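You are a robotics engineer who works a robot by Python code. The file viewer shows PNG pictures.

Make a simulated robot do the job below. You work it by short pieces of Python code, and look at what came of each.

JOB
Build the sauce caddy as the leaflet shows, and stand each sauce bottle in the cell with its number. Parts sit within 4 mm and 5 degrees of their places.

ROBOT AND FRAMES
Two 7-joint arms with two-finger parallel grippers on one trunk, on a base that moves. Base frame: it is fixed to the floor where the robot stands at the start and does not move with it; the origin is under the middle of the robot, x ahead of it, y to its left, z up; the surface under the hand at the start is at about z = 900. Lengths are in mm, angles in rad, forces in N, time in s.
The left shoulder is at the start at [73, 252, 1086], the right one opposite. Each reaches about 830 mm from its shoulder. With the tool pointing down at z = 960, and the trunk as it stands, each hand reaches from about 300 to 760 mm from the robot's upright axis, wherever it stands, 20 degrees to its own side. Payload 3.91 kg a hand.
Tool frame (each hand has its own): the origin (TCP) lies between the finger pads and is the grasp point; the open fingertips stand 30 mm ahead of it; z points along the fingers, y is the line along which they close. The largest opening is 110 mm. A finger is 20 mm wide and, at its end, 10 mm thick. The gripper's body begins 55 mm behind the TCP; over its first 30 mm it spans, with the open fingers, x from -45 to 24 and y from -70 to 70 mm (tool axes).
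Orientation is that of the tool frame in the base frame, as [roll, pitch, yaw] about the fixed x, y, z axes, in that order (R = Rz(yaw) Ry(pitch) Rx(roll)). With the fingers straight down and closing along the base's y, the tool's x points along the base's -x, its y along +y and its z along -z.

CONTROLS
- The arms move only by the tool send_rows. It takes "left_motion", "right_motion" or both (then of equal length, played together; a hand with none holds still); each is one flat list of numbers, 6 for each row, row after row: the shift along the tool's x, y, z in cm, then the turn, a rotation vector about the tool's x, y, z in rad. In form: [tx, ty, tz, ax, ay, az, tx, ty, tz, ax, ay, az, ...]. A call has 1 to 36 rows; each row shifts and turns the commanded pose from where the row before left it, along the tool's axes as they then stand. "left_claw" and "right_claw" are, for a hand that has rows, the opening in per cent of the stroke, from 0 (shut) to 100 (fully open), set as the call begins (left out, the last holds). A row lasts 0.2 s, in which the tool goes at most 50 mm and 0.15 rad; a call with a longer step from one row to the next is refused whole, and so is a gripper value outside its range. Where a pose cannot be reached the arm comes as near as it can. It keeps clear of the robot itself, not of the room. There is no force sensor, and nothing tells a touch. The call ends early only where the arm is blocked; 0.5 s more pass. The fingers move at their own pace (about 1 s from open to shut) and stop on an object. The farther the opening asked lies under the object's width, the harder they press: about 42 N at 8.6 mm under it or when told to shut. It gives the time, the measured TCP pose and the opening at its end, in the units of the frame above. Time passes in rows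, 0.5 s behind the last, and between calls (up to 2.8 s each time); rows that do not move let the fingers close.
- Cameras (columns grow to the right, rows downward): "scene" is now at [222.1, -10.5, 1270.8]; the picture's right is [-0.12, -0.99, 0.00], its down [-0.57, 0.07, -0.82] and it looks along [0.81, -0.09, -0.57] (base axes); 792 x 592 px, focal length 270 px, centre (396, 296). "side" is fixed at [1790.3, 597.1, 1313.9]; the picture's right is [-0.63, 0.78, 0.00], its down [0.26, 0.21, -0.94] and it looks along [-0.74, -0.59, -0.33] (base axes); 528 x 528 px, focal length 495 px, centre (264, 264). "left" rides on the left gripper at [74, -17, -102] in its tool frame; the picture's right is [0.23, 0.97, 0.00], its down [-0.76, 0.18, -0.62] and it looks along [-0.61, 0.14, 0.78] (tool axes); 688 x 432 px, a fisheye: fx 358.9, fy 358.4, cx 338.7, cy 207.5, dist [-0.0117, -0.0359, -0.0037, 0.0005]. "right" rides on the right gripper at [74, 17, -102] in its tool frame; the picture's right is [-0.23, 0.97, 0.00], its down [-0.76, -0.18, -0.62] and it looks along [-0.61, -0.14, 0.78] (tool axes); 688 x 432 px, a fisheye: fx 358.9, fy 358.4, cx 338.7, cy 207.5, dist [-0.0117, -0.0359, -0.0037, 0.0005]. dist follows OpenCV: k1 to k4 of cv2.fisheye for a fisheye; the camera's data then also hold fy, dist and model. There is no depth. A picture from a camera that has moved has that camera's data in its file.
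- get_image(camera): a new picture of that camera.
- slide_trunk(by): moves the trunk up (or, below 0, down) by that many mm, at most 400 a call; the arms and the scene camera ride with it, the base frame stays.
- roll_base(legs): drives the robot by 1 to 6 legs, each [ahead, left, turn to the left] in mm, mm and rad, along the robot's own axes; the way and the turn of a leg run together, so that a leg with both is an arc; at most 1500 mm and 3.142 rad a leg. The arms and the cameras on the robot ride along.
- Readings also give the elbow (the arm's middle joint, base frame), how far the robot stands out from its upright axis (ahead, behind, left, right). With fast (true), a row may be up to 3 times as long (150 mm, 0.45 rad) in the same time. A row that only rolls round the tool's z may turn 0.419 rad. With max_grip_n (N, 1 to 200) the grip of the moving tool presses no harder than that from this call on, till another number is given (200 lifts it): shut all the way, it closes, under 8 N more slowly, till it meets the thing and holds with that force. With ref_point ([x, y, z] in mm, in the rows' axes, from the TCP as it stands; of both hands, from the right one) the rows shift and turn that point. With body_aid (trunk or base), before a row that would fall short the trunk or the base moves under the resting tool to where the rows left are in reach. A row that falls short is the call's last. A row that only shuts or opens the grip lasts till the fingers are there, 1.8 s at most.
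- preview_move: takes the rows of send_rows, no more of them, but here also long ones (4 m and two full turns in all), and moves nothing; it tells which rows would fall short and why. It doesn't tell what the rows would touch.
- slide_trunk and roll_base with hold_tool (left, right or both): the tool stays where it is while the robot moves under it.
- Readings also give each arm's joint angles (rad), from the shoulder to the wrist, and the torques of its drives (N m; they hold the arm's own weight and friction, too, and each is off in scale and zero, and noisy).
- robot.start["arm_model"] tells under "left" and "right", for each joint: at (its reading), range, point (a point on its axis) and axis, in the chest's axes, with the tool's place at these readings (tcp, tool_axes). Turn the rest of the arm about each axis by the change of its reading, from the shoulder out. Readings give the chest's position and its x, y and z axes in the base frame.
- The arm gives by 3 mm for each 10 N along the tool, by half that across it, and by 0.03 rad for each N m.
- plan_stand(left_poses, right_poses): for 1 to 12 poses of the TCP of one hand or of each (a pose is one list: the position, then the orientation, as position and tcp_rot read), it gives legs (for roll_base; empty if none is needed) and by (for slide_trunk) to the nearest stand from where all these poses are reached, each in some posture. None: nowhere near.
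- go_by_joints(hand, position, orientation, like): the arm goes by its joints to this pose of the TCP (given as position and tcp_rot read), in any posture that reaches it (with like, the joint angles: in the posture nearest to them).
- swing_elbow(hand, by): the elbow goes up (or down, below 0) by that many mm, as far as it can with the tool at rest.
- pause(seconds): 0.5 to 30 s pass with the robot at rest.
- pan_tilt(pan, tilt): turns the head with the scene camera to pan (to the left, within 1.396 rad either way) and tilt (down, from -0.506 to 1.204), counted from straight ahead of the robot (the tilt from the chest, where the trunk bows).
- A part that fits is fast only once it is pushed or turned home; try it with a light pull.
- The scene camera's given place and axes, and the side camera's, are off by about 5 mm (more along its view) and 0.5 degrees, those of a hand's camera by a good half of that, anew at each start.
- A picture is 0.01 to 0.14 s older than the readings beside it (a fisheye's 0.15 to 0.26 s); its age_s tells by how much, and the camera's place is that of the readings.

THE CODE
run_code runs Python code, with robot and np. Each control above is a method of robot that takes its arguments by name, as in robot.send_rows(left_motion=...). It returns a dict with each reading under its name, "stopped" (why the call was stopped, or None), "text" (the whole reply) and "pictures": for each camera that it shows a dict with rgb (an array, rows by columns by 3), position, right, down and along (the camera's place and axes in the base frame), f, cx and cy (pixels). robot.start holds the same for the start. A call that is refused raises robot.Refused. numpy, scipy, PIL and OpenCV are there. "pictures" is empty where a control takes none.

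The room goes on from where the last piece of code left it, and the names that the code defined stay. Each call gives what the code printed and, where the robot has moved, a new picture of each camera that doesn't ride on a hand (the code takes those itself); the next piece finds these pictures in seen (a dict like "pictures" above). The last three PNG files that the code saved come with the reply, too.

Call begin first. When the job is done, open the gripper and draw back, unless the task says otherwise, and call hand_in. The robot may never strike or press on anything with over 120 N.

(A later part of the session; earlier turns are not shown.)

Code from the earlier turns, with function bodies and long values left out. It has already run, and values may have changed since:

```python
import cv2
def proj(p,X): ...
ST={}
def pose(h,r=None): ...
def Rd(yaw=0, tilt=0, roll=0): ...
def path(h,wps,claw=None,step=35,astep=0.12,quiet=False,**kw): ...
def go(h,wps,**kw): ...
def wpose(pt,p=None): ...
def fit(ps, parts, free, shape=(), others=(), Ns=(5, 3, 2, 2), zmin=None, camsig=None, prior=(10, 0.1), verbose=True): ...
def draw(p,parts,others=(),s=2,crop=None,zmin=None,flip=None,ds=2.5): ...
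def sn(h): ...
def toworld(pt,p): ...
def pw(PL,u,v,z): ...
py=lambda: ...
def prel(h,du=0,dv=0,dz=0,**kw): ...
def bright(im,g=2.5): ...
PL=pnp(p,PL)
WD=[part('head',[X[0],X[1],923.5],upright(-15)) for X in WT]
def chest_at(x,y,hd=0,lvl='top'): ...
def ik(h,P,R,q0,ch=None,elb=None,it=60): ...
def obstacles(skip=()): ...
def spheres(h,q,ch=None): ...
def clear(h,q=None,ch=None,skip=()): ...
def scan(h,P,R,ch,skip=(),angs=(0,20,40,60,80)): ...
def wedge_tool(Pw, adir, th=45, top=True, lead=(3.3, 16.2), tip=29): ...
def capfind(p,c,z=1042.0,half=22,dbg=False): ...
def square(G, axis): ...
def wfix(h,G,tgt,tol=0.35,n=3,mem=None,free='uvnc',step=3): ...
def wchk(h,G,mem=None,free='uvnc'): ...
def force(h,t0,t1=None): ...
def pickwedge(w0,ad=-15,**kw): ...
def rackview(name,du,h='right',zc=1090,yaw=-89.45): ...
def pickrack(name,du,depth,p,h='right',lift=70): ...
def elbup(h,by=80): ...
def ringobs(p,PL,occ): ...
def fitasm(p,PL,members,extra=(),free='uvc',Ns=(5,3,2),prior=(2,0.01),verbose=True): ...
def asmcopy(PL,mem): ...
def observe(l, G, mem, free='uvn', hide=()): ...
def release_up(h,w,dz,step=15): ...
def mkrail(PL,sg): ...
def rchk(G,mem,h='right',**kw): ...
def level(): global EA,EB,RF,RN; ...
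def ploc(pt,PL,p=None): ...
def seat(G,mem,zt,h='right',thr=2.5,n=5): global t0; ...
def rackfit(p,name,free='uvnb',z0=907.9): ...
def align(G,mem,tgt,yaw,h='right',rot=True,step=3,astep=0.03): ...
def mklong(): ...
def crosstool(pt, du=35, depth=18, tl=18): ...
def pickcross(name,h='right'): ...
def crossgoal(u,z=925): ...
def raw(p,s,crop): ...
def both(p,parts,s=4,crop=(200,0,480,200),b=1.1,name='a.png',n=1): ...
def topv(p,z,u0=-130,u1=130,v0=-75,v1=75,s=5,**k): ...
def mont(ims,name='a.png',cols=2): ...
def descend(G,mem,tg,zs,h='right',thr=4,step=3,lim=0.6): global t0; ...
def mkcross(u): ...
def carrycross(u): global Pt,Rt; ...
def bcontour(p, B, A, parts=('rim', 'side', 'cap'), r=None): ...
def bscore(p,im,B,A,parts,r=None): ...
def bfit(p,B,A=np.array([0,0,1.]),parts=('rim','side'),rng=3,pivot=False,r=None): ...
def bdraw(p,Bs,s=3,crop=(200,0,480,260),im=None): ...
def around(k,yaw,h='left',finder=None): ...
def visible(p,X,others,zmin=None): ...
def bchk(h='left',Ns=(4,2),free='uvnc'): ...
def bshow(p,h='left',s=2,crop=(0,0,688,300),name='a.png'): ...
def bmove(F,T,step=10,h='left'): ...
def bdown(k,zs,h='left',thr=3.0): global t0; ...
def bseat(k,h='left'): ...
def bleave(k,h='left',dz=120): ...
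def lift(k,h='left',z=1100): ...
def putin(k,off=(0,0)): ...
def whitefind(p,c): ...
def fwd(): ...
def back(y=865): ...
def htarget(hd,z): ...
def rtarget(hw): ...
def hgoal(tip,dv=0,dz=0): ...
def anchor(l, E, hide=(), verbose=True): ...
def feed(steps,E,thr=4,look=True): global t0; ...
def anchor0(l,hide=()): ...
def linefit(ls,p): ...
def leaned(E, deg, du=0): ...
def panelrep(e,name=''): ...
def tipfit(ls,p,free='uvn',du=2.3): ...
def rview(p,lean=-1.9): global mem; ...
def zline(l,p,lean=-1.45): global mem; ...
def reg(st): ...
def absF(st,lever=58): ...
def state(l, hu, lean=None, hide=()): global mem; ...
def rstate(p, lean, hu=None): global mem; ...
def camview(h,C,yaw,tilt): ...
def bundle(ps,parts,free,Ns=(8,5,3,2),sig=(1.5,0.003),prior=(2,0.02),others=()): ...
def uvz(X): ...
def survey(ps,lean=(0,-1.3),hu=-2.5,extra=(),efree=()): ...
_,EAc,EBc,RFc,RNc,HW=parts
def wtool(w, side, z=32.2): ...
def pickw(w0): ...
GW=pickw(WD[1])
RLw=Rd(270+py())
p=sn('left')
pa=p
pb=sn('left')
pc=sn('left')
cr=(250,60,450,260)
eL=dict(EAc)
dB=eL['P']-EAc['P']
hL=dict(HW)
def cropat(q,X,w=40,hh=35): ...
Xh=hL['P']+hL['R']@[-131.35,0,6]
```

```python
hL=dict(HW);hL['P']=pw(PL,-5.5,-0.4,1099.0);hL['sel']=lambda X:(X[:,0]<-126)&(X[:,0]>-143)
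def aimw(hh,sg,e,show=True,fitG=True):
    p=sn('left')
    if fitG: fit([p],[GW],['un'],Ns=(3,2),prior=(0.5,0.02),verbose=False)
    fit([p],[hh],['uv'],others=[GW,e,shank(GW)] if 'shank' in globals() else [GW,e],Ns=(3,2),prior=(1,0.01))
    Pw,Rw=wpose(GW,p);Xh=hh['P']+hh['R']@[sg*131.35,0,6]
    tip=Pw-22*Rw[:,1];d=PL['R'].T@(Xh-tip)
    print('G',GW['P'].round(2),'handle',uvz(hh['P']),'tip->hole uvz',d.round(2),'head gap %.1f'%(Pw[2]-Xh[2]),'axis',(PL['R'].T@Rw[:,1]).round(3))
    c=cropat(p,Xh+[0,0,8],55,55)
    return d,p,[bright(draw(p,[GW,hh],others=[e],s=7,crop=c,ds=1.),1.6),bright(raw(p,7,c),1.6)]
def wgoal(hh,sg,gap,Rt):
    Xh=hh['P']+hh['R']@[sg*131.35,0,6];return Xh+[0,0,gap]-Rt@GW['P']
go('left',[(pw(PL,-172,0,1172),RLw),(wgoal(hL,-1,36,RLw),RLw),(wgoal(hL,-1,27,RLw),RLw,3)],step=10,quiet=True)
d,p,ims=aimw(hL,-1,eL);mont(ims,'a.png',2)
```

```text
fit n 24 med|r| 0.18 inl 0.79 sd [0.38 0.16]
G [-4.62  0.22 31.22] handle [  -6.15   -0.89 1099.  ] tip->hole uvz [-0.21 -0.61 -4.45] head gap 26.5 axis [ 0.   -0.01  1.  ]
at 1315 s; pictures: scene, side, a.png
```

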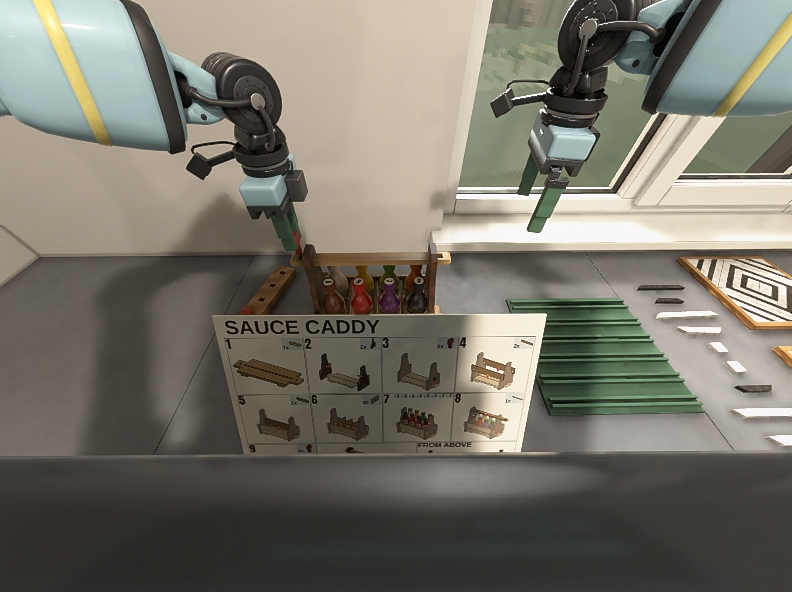

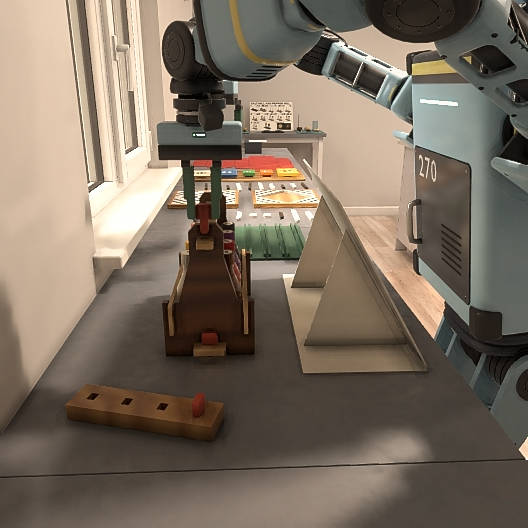

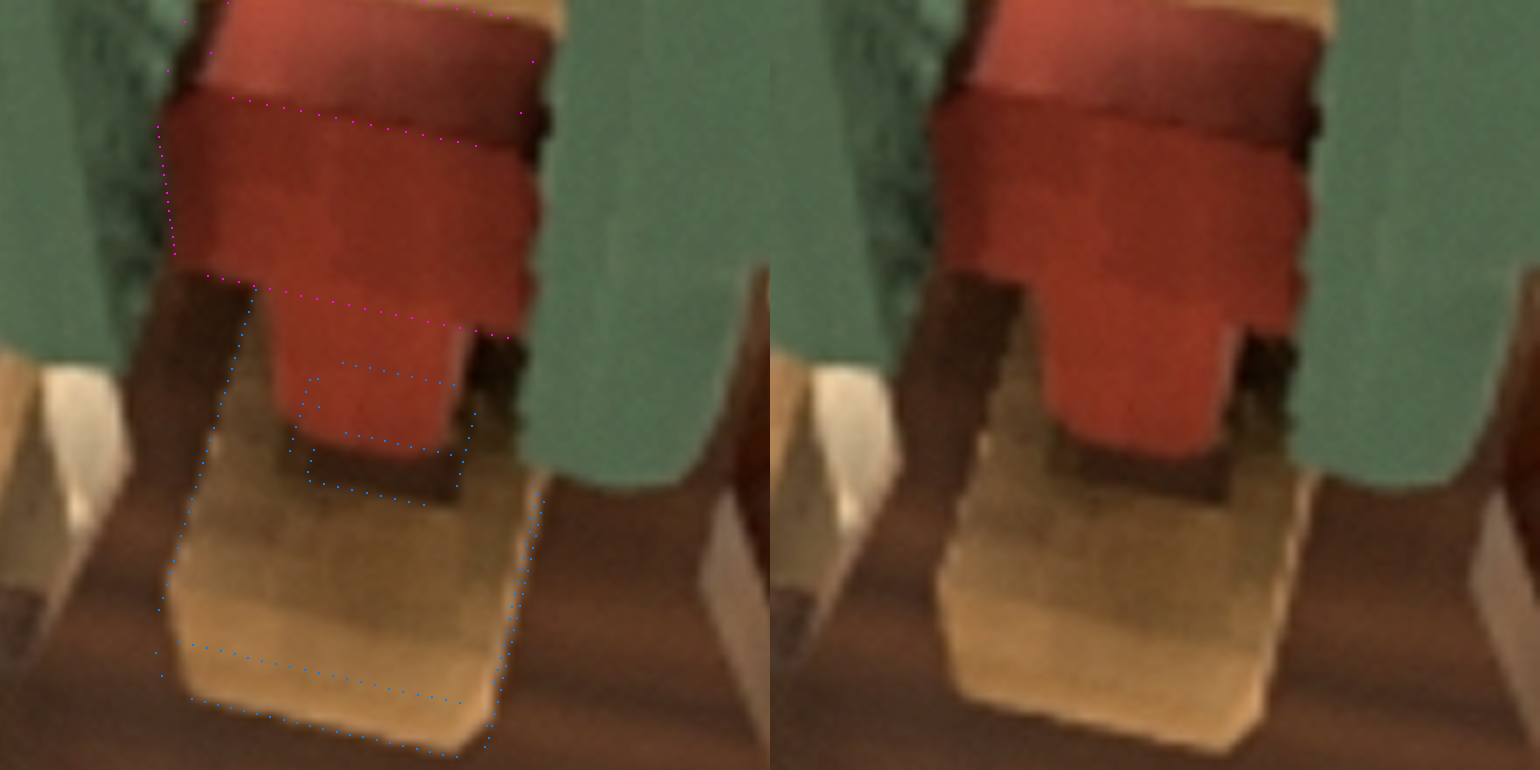

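```python
t0=ST['left_joint torques']
prel('left',-0.2,-0.2,-3.5,step=1.5,quiet=True);print(force('left',t0));t0=ST['left_joint torques']
d,p,im1=aimw(hL,-1,eL)
prel('left',0,0,-5,step=1.5,quiet=True);print(force('left',t0))
d,p,im2=aimw(hL,-1,eL)
mont(im1+im2,'a.png',2)
```

```text
[-0.5  0.1  0.9]
fit n 25 med|r| 0.35 inl 0.72 sd [0.47 0.16]
G [-4.59  0.22 31.22] handle [  -7.03   -1.19 1099.  ] tip->hole uvz [-2.26  0.5  -2.25] head gap 24.2 axis [ 0. -0.  1.]
[ 0.9  0.2 -1.2]
fit n 18 med|r| 0.27 inl 0.89 sd [0.42 0.18]
G [-4.63  0.25 31.22] handle [  -6.76   -0.11 1099.  ] tip->hole uvz [-0.34  0.22  3.42] head gap 18.6 axis [ 0. -0.  1.]
at 1318 s; pictures: scene, side, a.png
```

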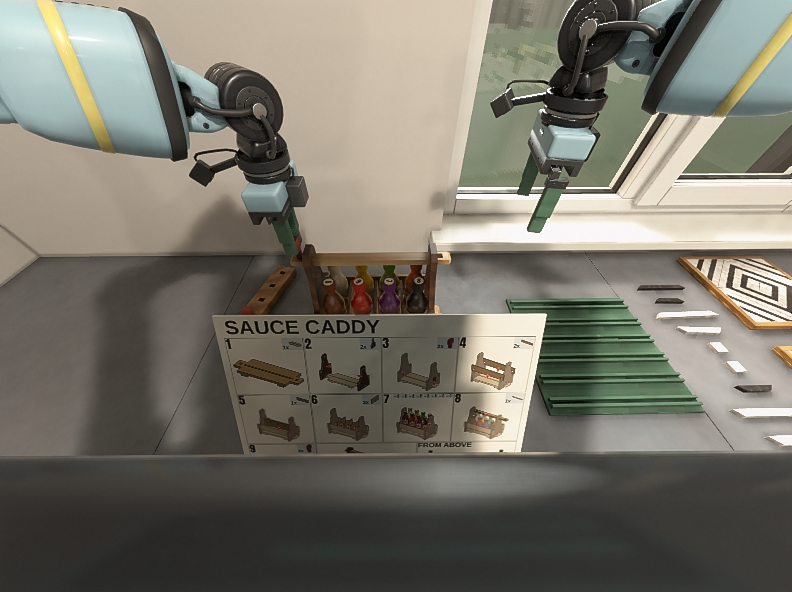

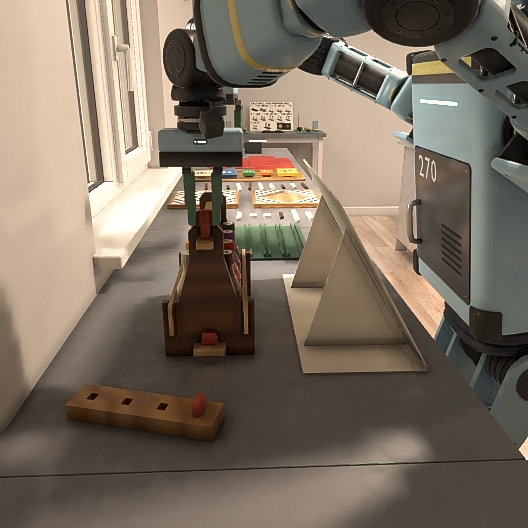

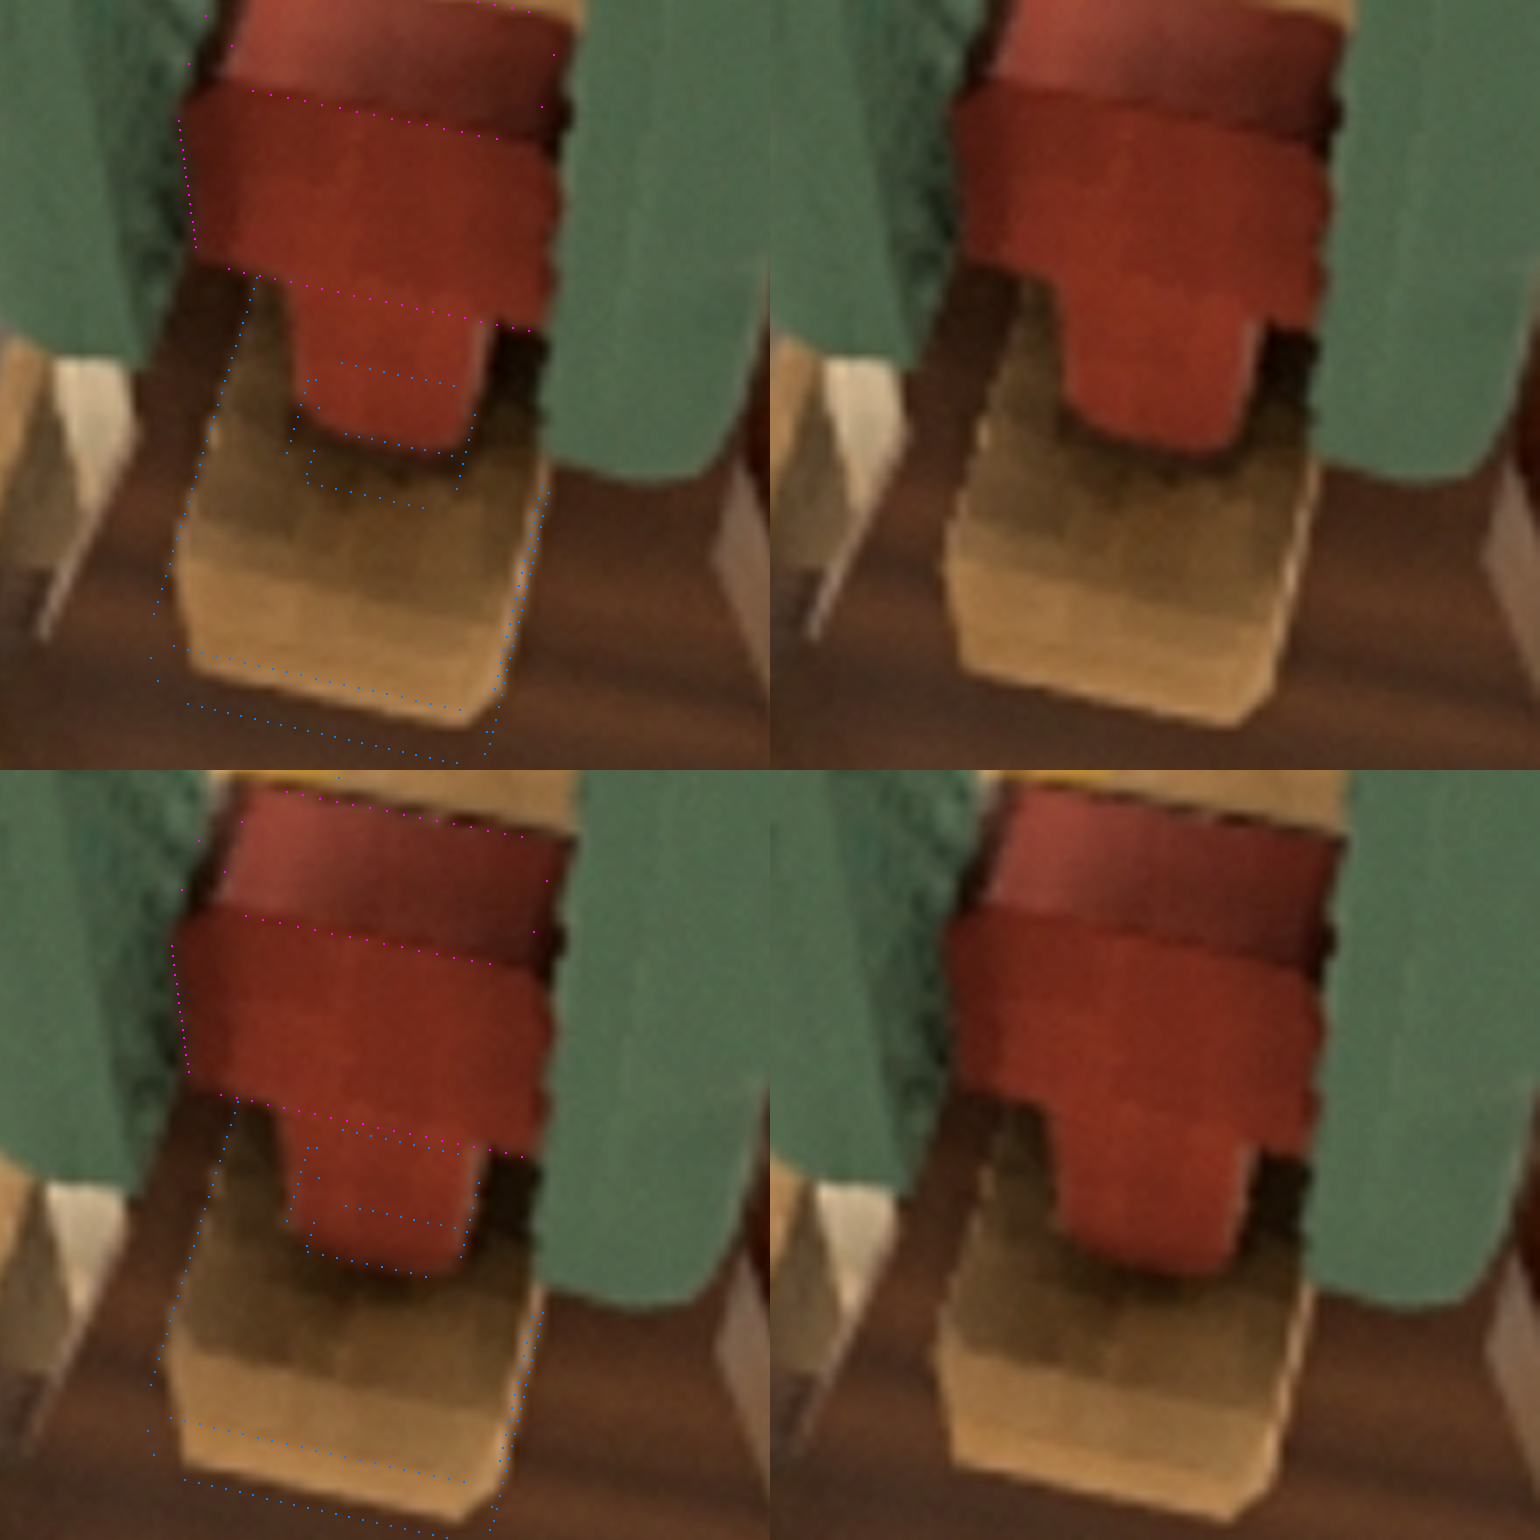

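```python
prel('left',0.3,0,-4,step=1.5,quiet=True);print(force('left',t0))
hL['sel']=lambda X:(X[:,0]<-138)&(X[:,0]>-146)|((X[:,0]<-150)&(X[:,2]<0)&(abs(X[:,1])<8))
d,p,im2=aimw(hL,-1,eL)
mont(im2,'a.png',2)
```

```text
[0.4 0.7 6. ]
fit n 10 med|r| 0.5 inl 0.5 sd [1.   0.23]
G [-4.63  0.23 31.22] handle [  -6.76   -0.59 1099.  ] tip->hole uvz [-3.09  0.25  4.08] head gap 17.9 axis [ 0.   -0.01  1.  ]
at 1319 s; pictures: scene, side, a.png
```

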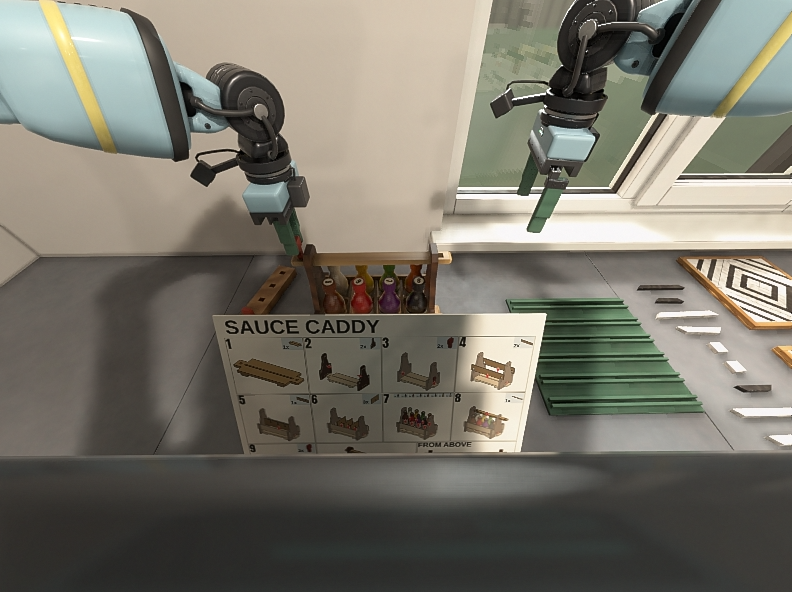

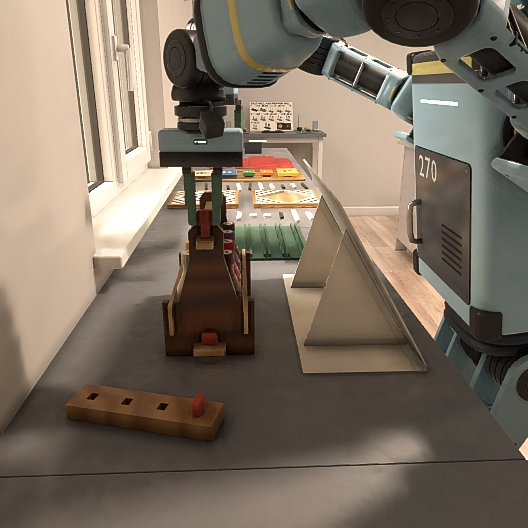

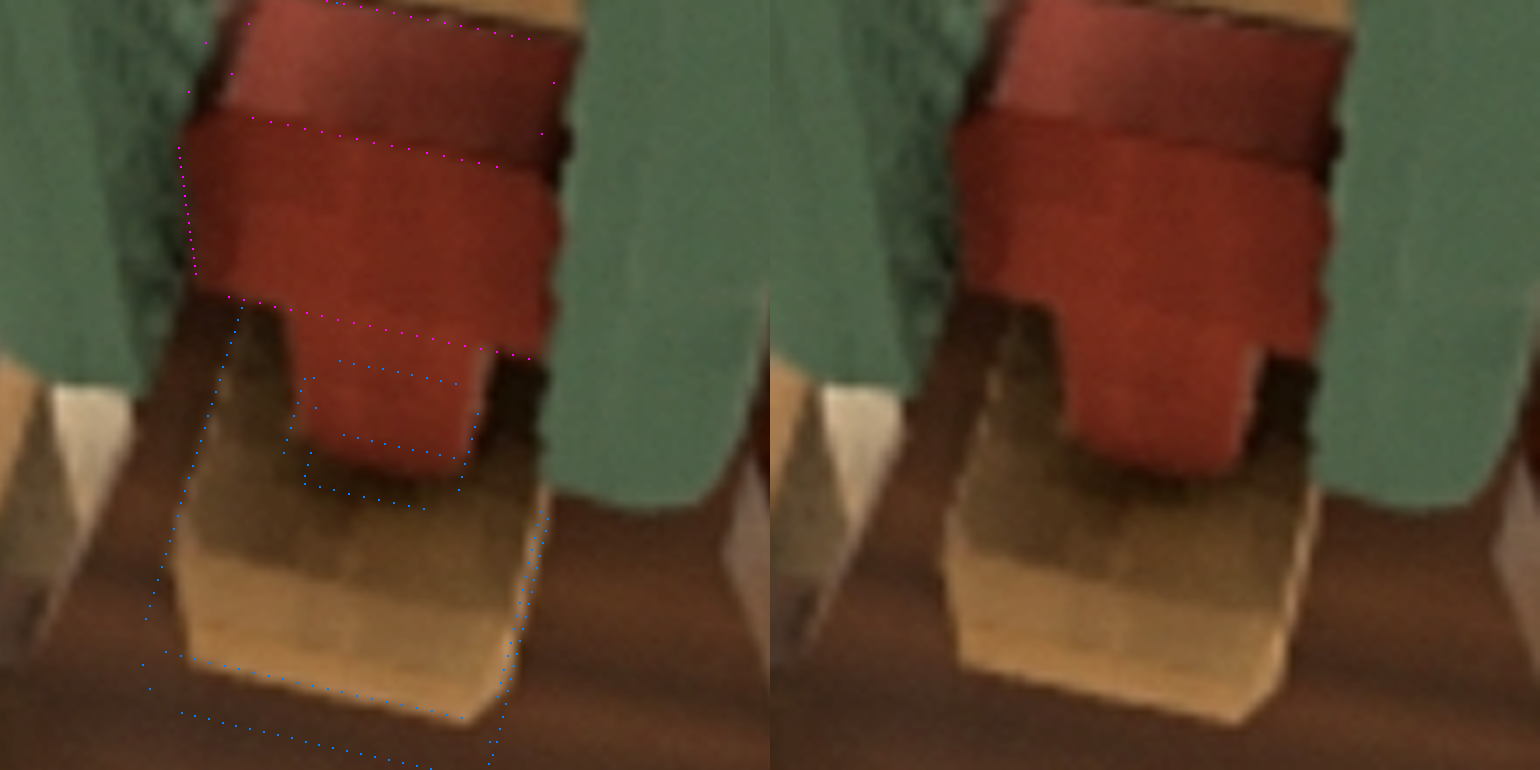

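```python
pcon=p
prel('left',0,0,8,step=2,quiet=True);print(force('left',t0));p=sn('left')
def ortho(p,z,u0,u1,v0=-20,v1=20,s=12):
    U,V=np.meshgrid(np.arange(u0,u1,1/s),np.arange(v1,v0,-1/s))
    X=np.array([pw(PL,0,0,z)])+U.reshape(-1,1)*PL['R'][:,0]+V.reshape(-1,1)*PL['R'][:,1];X[:,2]=z
    uv=proj(p,X).reshape(U.shape+(2,)).astype(np.float32)
    return cv2.remap(p['rgb'],uv[...,0],uv[...,1],cv2.INTER_CUBIC)
def orthow(p,z,u0,u1,s=12,G=None):
    im=bright(ortho(p,z,u0,u1,s=s),1.7).copy()
    for u in range(int(np.ceil(u0/5))*5,u1,5):
        cv2.line(im,(int((u-u0)*s),0),(int((u-u0)*s),25),(255,255,0),1);cv2.putText(im,str(abs(u)),(int((u-u0)*s)-14,40),0,0.45,(255,255,0),1)
    for v in range(-15,20,5): cv2.line(im,(0,int((20-v)*s)),(20,int((20-v)*s)),(255,255,0),1)
    Pw,Rw=wpose(G or GW,p);c=uvz(Pw-22*Rw[:,1]);print('tip',c)
    cv2.rectangle(im,(int((c[0]-4.5-u0)*s),int((20-c[1]-6)*s)),(int((c[0]+4.5-u0)*s),int((20-c[1]+6)*s)),(0,255,255),1)
    return im
ZT=1101.4
mont([orthow(q,ZT,-165,-120) for q in(pa,pb,pc,pcon,p)],'a.png',3)
```

```text
[ 0.8  0.1 -1.2]
tip [-136.88    0.74 1116.85]
tip [-109.84    1.17 1138.31]
tip [-168.83    0.46 1092.27]
tip [-135.02   -0.84 1100.92]
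tip [-136.87   -0.4  1106.22]
at 1321 s; pictures: scene, side, a.png
```

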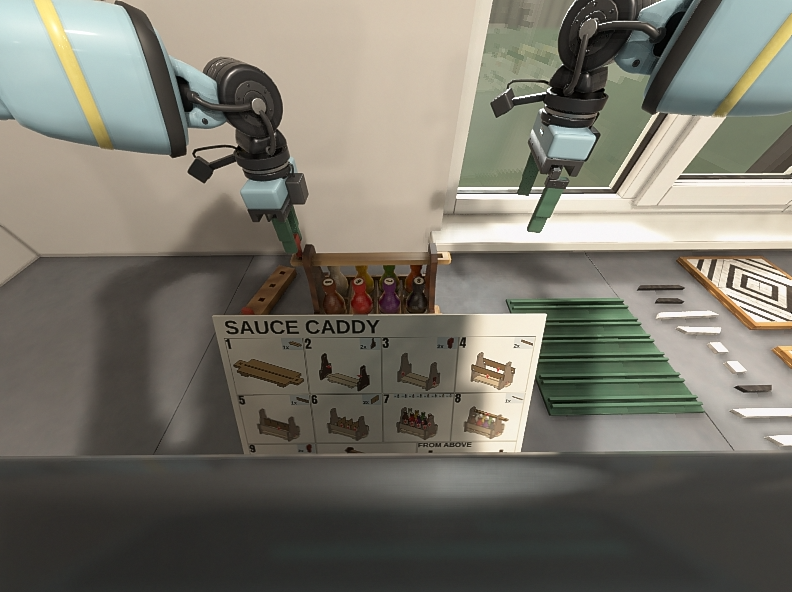

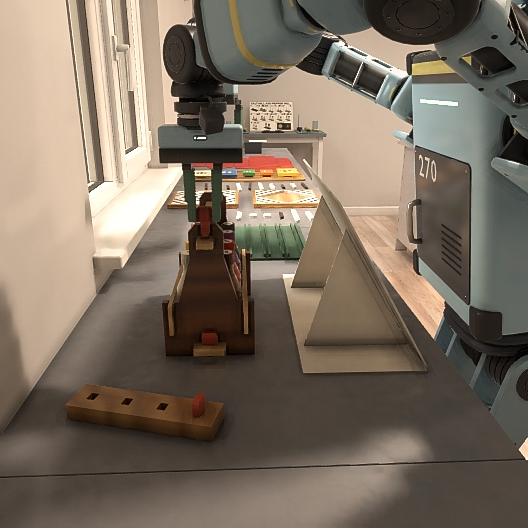

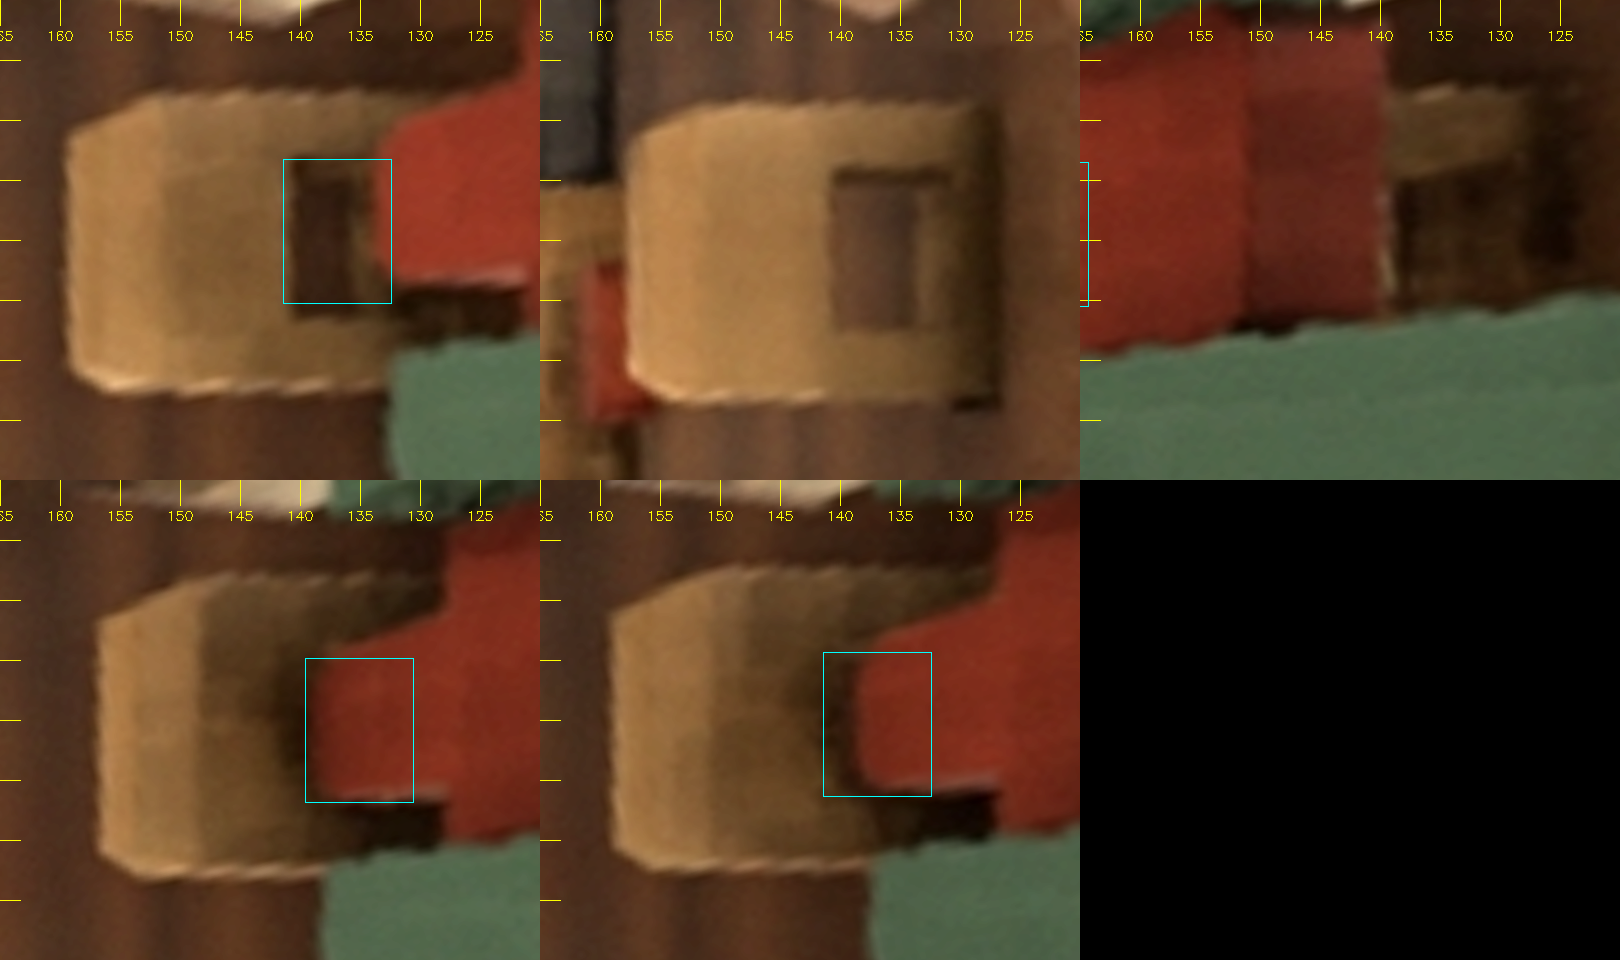

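```python
def endm(p,z,sg,u_end):
    s=10;u0=int(u_end-6);im=ortho(p,z,u0,u0+12,-6,6,s).astype(float).sum(2).mean(0);g=np.gradient(im)*(-sg);i=int(np.argmax(g));w=np.clip(g[max(i-8,0):i+9],0,None);ue=u0+(np.arange(max(i-8,0),max(i-8,0)+len(w))*w).sum()/w.sum()/s
    ua=int(ue-sg*10)-1;im=ortho(p,z,ua,ua+3,-18,18,s).astype(float).sum(2).mean(1);g=np.gradient(im);v=18-np.arange(len(g))/s
    va=v[np.argmax(np.where(v>8,g,-1e9))];vb=v[np.argmin(np.where(v<-8,g,1e9))]
    Pw,Rw=wpose(GW,p);c=uvz(Pw-22*Rw[:,1])
    du=ue-sg*23.7-c[0];dv=(va+vb)/2-c[1];print('end %.2f sides %.1f %.1f tip'%(ue,va,vb),c,'-> du %.2f dv %.2f h %.1f'%(du,dv,c[2]-z));return du,dv,c[2]-z
for q in(pa,pcon,p): endm(q,ZT,-1,-158)
prel('left',1.3,0.5,-2.5,step=1,quiet=True);p=sn('left');du,dv,hh_=endm(p,ZT,-1,-158)
t0=ST['left_joint torques']
if abs(du)<0.9:
    prel('left',du,dv*0.7,0,step=1,quiet=True) if False else None
    Pn,Rn=pose('left');d1=PL['R']@[du,dv*0.7,0]
    path('left',[(Pn+d1,None),(Pn+d1,None),(Pn+d1+[0,0,-hh_-2.5],None,1)],quiet=True);print(force('left',t0))
    p2=sn('left');endm(p2,ZT,-1,-158)
    mont([orthow(q,ZT,-165,-120) for q in(p,p2)],'a.png',2)
```

```text
end -159.40 sides 12.2 -12.8 tip [-136.88    0.74 1116.85] -> du 1.18 dv -1.04 h 15.4
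end -156.77 sides 12.3 -13.1 tip [-135.02   -0.84 1100.92] -> du 1.95 dv 0.44 h -0.5
end -158.98 sides 12.7 -12.5 tip [-136.87   -0.4  1106.22] -> du 1.59 dv 0.50 h 4.8
end -159.41 sides 11.8 -13.5 tip [-136.12   -1.25 1103.64] -> du 0.41 dv 0.40 h 2.2
[-0.3  0.3  0.2]
end -158.40 sides 11.8 -13.3 tip [-135.09   -0.08 1099.26] -> du 0.39 dv -0.67 h -2.1
tip [-136.12   -1.25 1103.64]
tip [-135.09   -0.08 1099.26]
at 1324 s; pictures: scene, side, a.png
```

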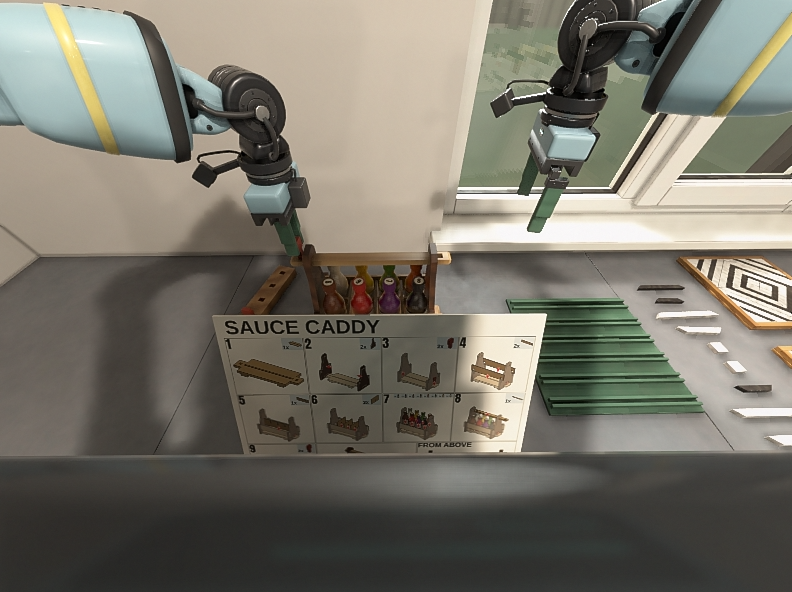

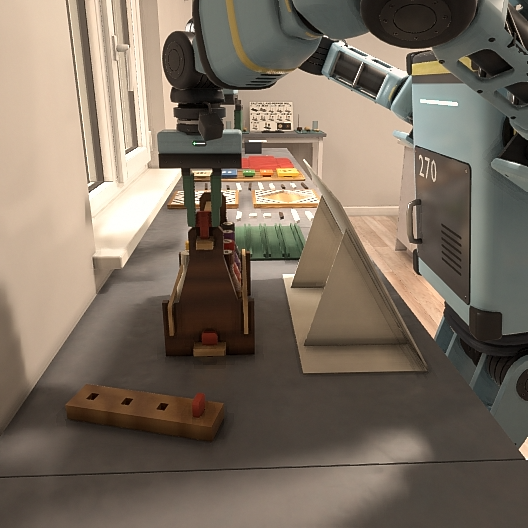

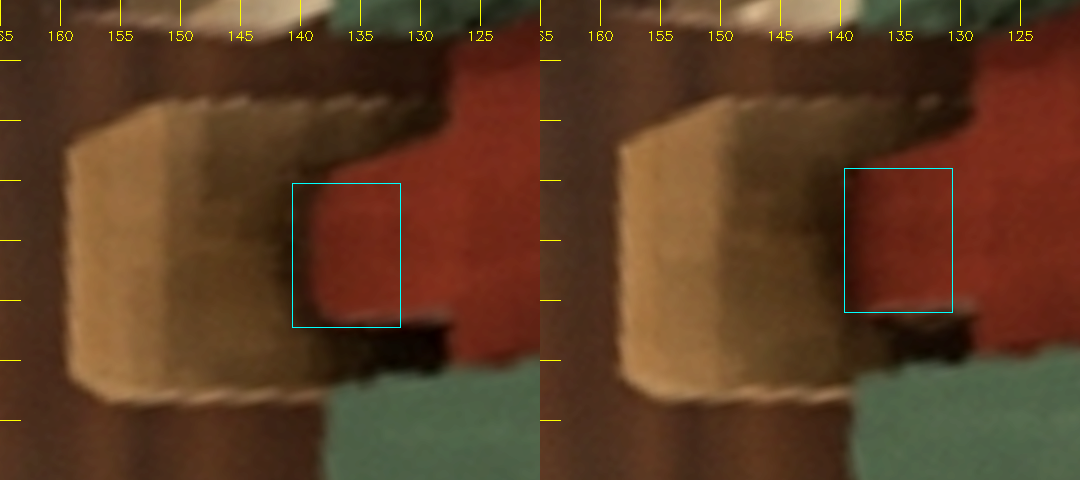

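```python
for dz in(-4,-5,-5,-4):
    prel('left',0,0,dz,step=1.5,quiet=True);F=force('left',t0);p=sn('left');print(F);r=endm(p,ZT,-1,-158)
    if F[2]>3.5: break
cr=(260,90,440,260)
mont([orthow(p,ZT,-165,-120),bright(raw(p,4,cr),1.5)],'a.png',2)
```

```text
[-0.4  0.2  0.2]
end -158.90 sides 12.8 -12.5 tip [-135.67    0.64 1095.5 ] -> du 0.47 dv -0.49 h -5.9
[ 0.1  0.2 -0.5]
end -159.59 sides 11.9 -13.2 tip [-135.84    0.14 1089.13] -> du -0.05 dv -0.79 h -12.3
[-0.   0.4  0.5]
end -159.14 sides 17.6 -14.0 tip [-135.     -0.57 1084.33] -> du -0.44 dv 2.37 h -17.1
[-0.3  0.3  0. ]
end -159.22 sides 12.6 -12.9 tip [-135.26    0.65 1081.62] -> du -0.26 dv -0.80 h -19.8
tip [-135.26    0.65 1081.62]
at 1330 s; pictures: scene, side, a.png
```

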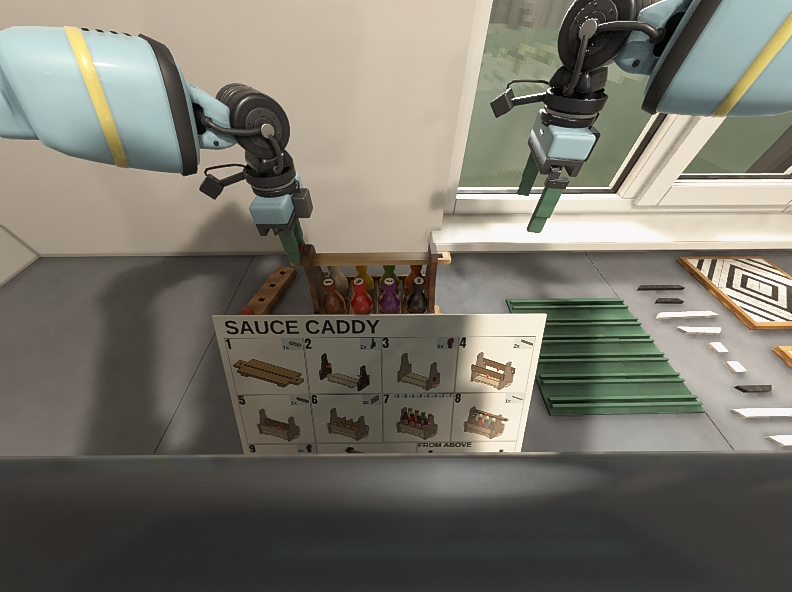

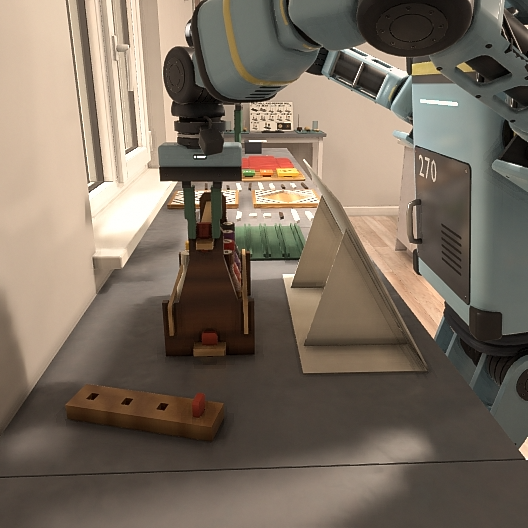

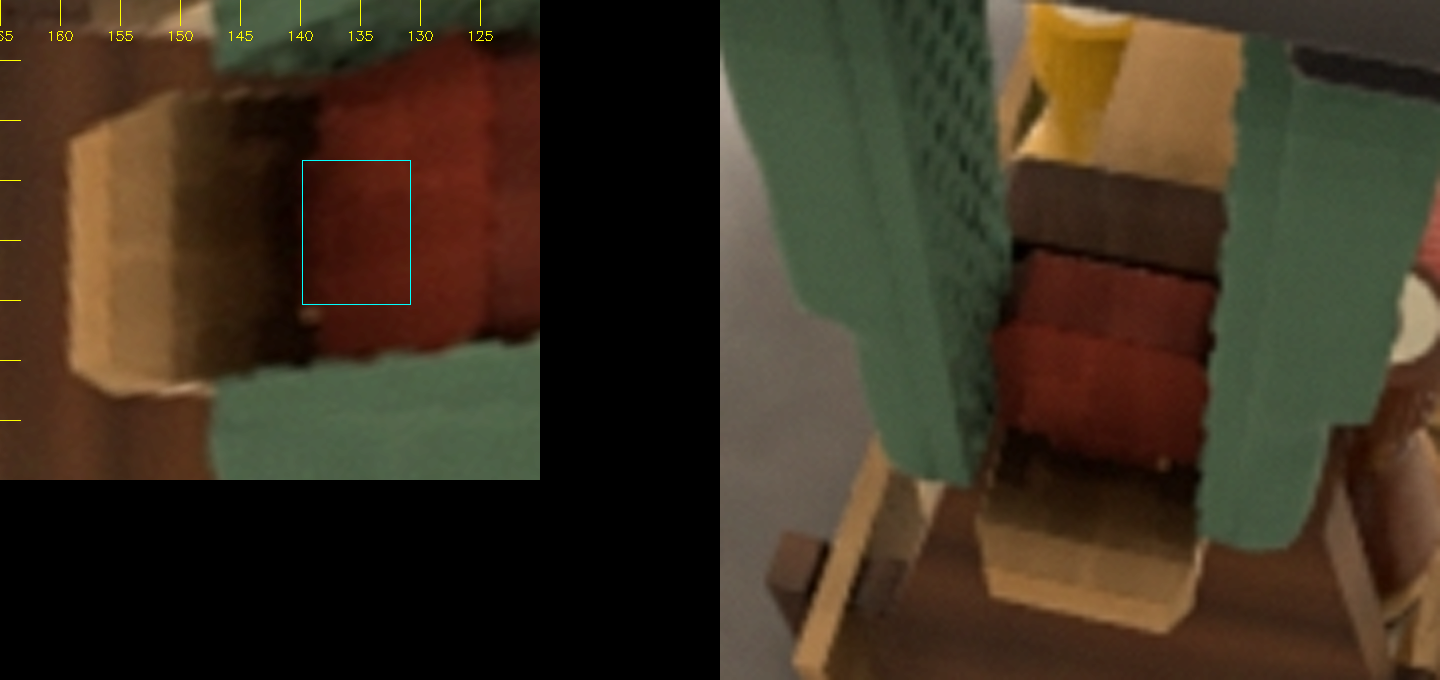

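```python
prel('left',0,-0.3,-2.2,step=1,quiet=True);print(force('left',t0));p=sn('left');endm(p,ZT,-1,-158)
WU1=toworld(GW,p)
release_up('left',34,70)
p=sn('left');fit([p],[WU1],['un'],others=[eL],Ns=(5,3,2),prior=(2,0.02));print(uvz(WU1['P']))
cr=(240,60,460,280)
mont([bright(draw(p,[WU1],s=4,crop=cr,ds=1.5),1.4),bright(raw(p,4,cr),1.4)],'a.png',2)
```

```text
[-0.3  0.4  1.7]
end -159.05 sides 17.9 -14.4 tip [-135.01   -0.73 1080.19] -> du -0.34 dv 2.48 h -21.2
{'upper': (193, 20), 'fore': (193, 'wall'), 'hand': (119, 30), 'cam': (190, 30)}
fit n 36 med|r| 0.15 inl 0.94 sd [0.2  0.22]
[-134.98   -1.46 1102.19]
at 1335 s; pictures: scene, side, a.png
```

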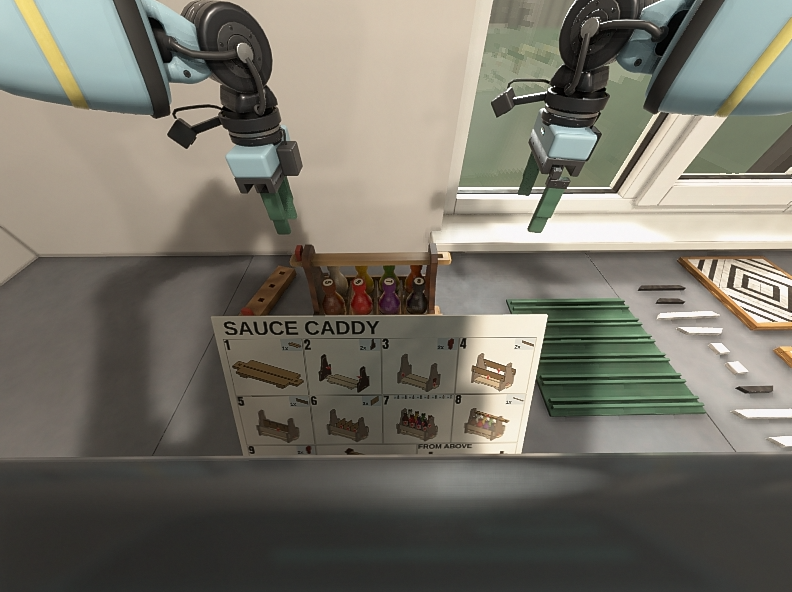

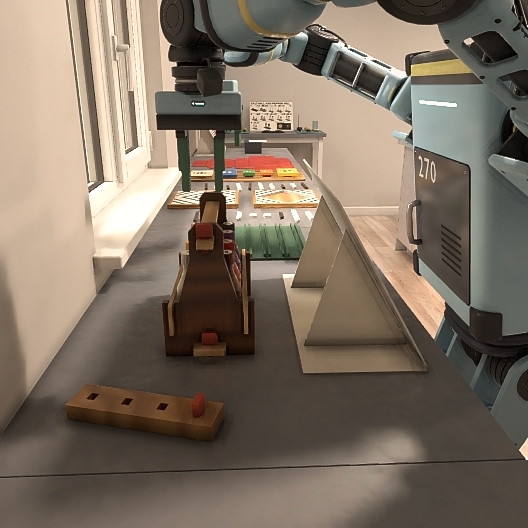

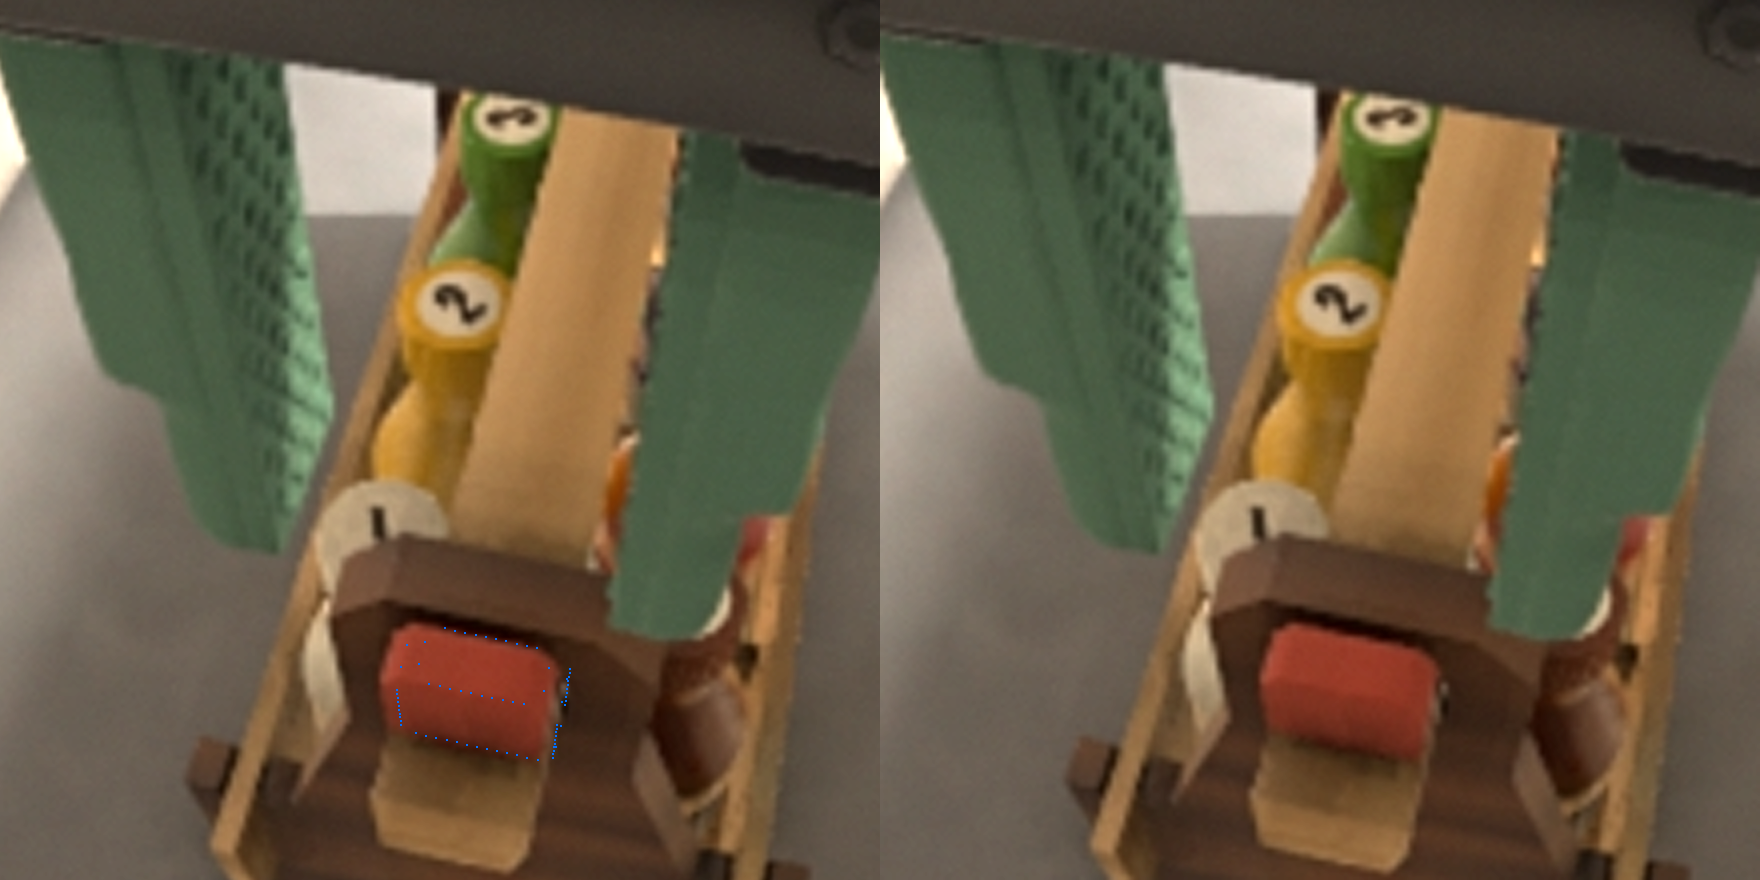

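```python
go('right',[([740,480,1250],Rd(-100))],step=30,quiet=True);print(clear('right'))
go('left',[([810,1100,1210],Rd(240)),([820,1190,1200],Rd(170))],step=30,quiet=True);print(clear('left'))
GW=pickw(WD[0])
```

```text
{'upper': (242, 20), 'fore': (237, 'wall'), 'hand': (217, 'wall'), 'cam': (237, 'wall')}
{'upper': (198, 20), 'fore': (161, 'wall'), 'hand': (162, 30), 'cam': (107, 'wall')}
{'upper': (184, 20), 'fore': (129, 30), 'hand': (102, 30), 'cam': (131, 'wall')}
[ 787.88 1207.91  922.43]
[ 787.86 1207.85  922.43]
to go [-0.45 -0.03 -0.94]
width 22.9
fit n 21 med|r| 0.37 inl 1.0 sd [0.41 0.18]
[-5.08 -2.38 32.13] [-5.02 -2.36 32.13] [[ 0. -0. -1.]
 [ 1. -0.  0.]
 [-0. -1.  0.]] 22.9
at 1353 s; pictures: scene, side, a.png
```

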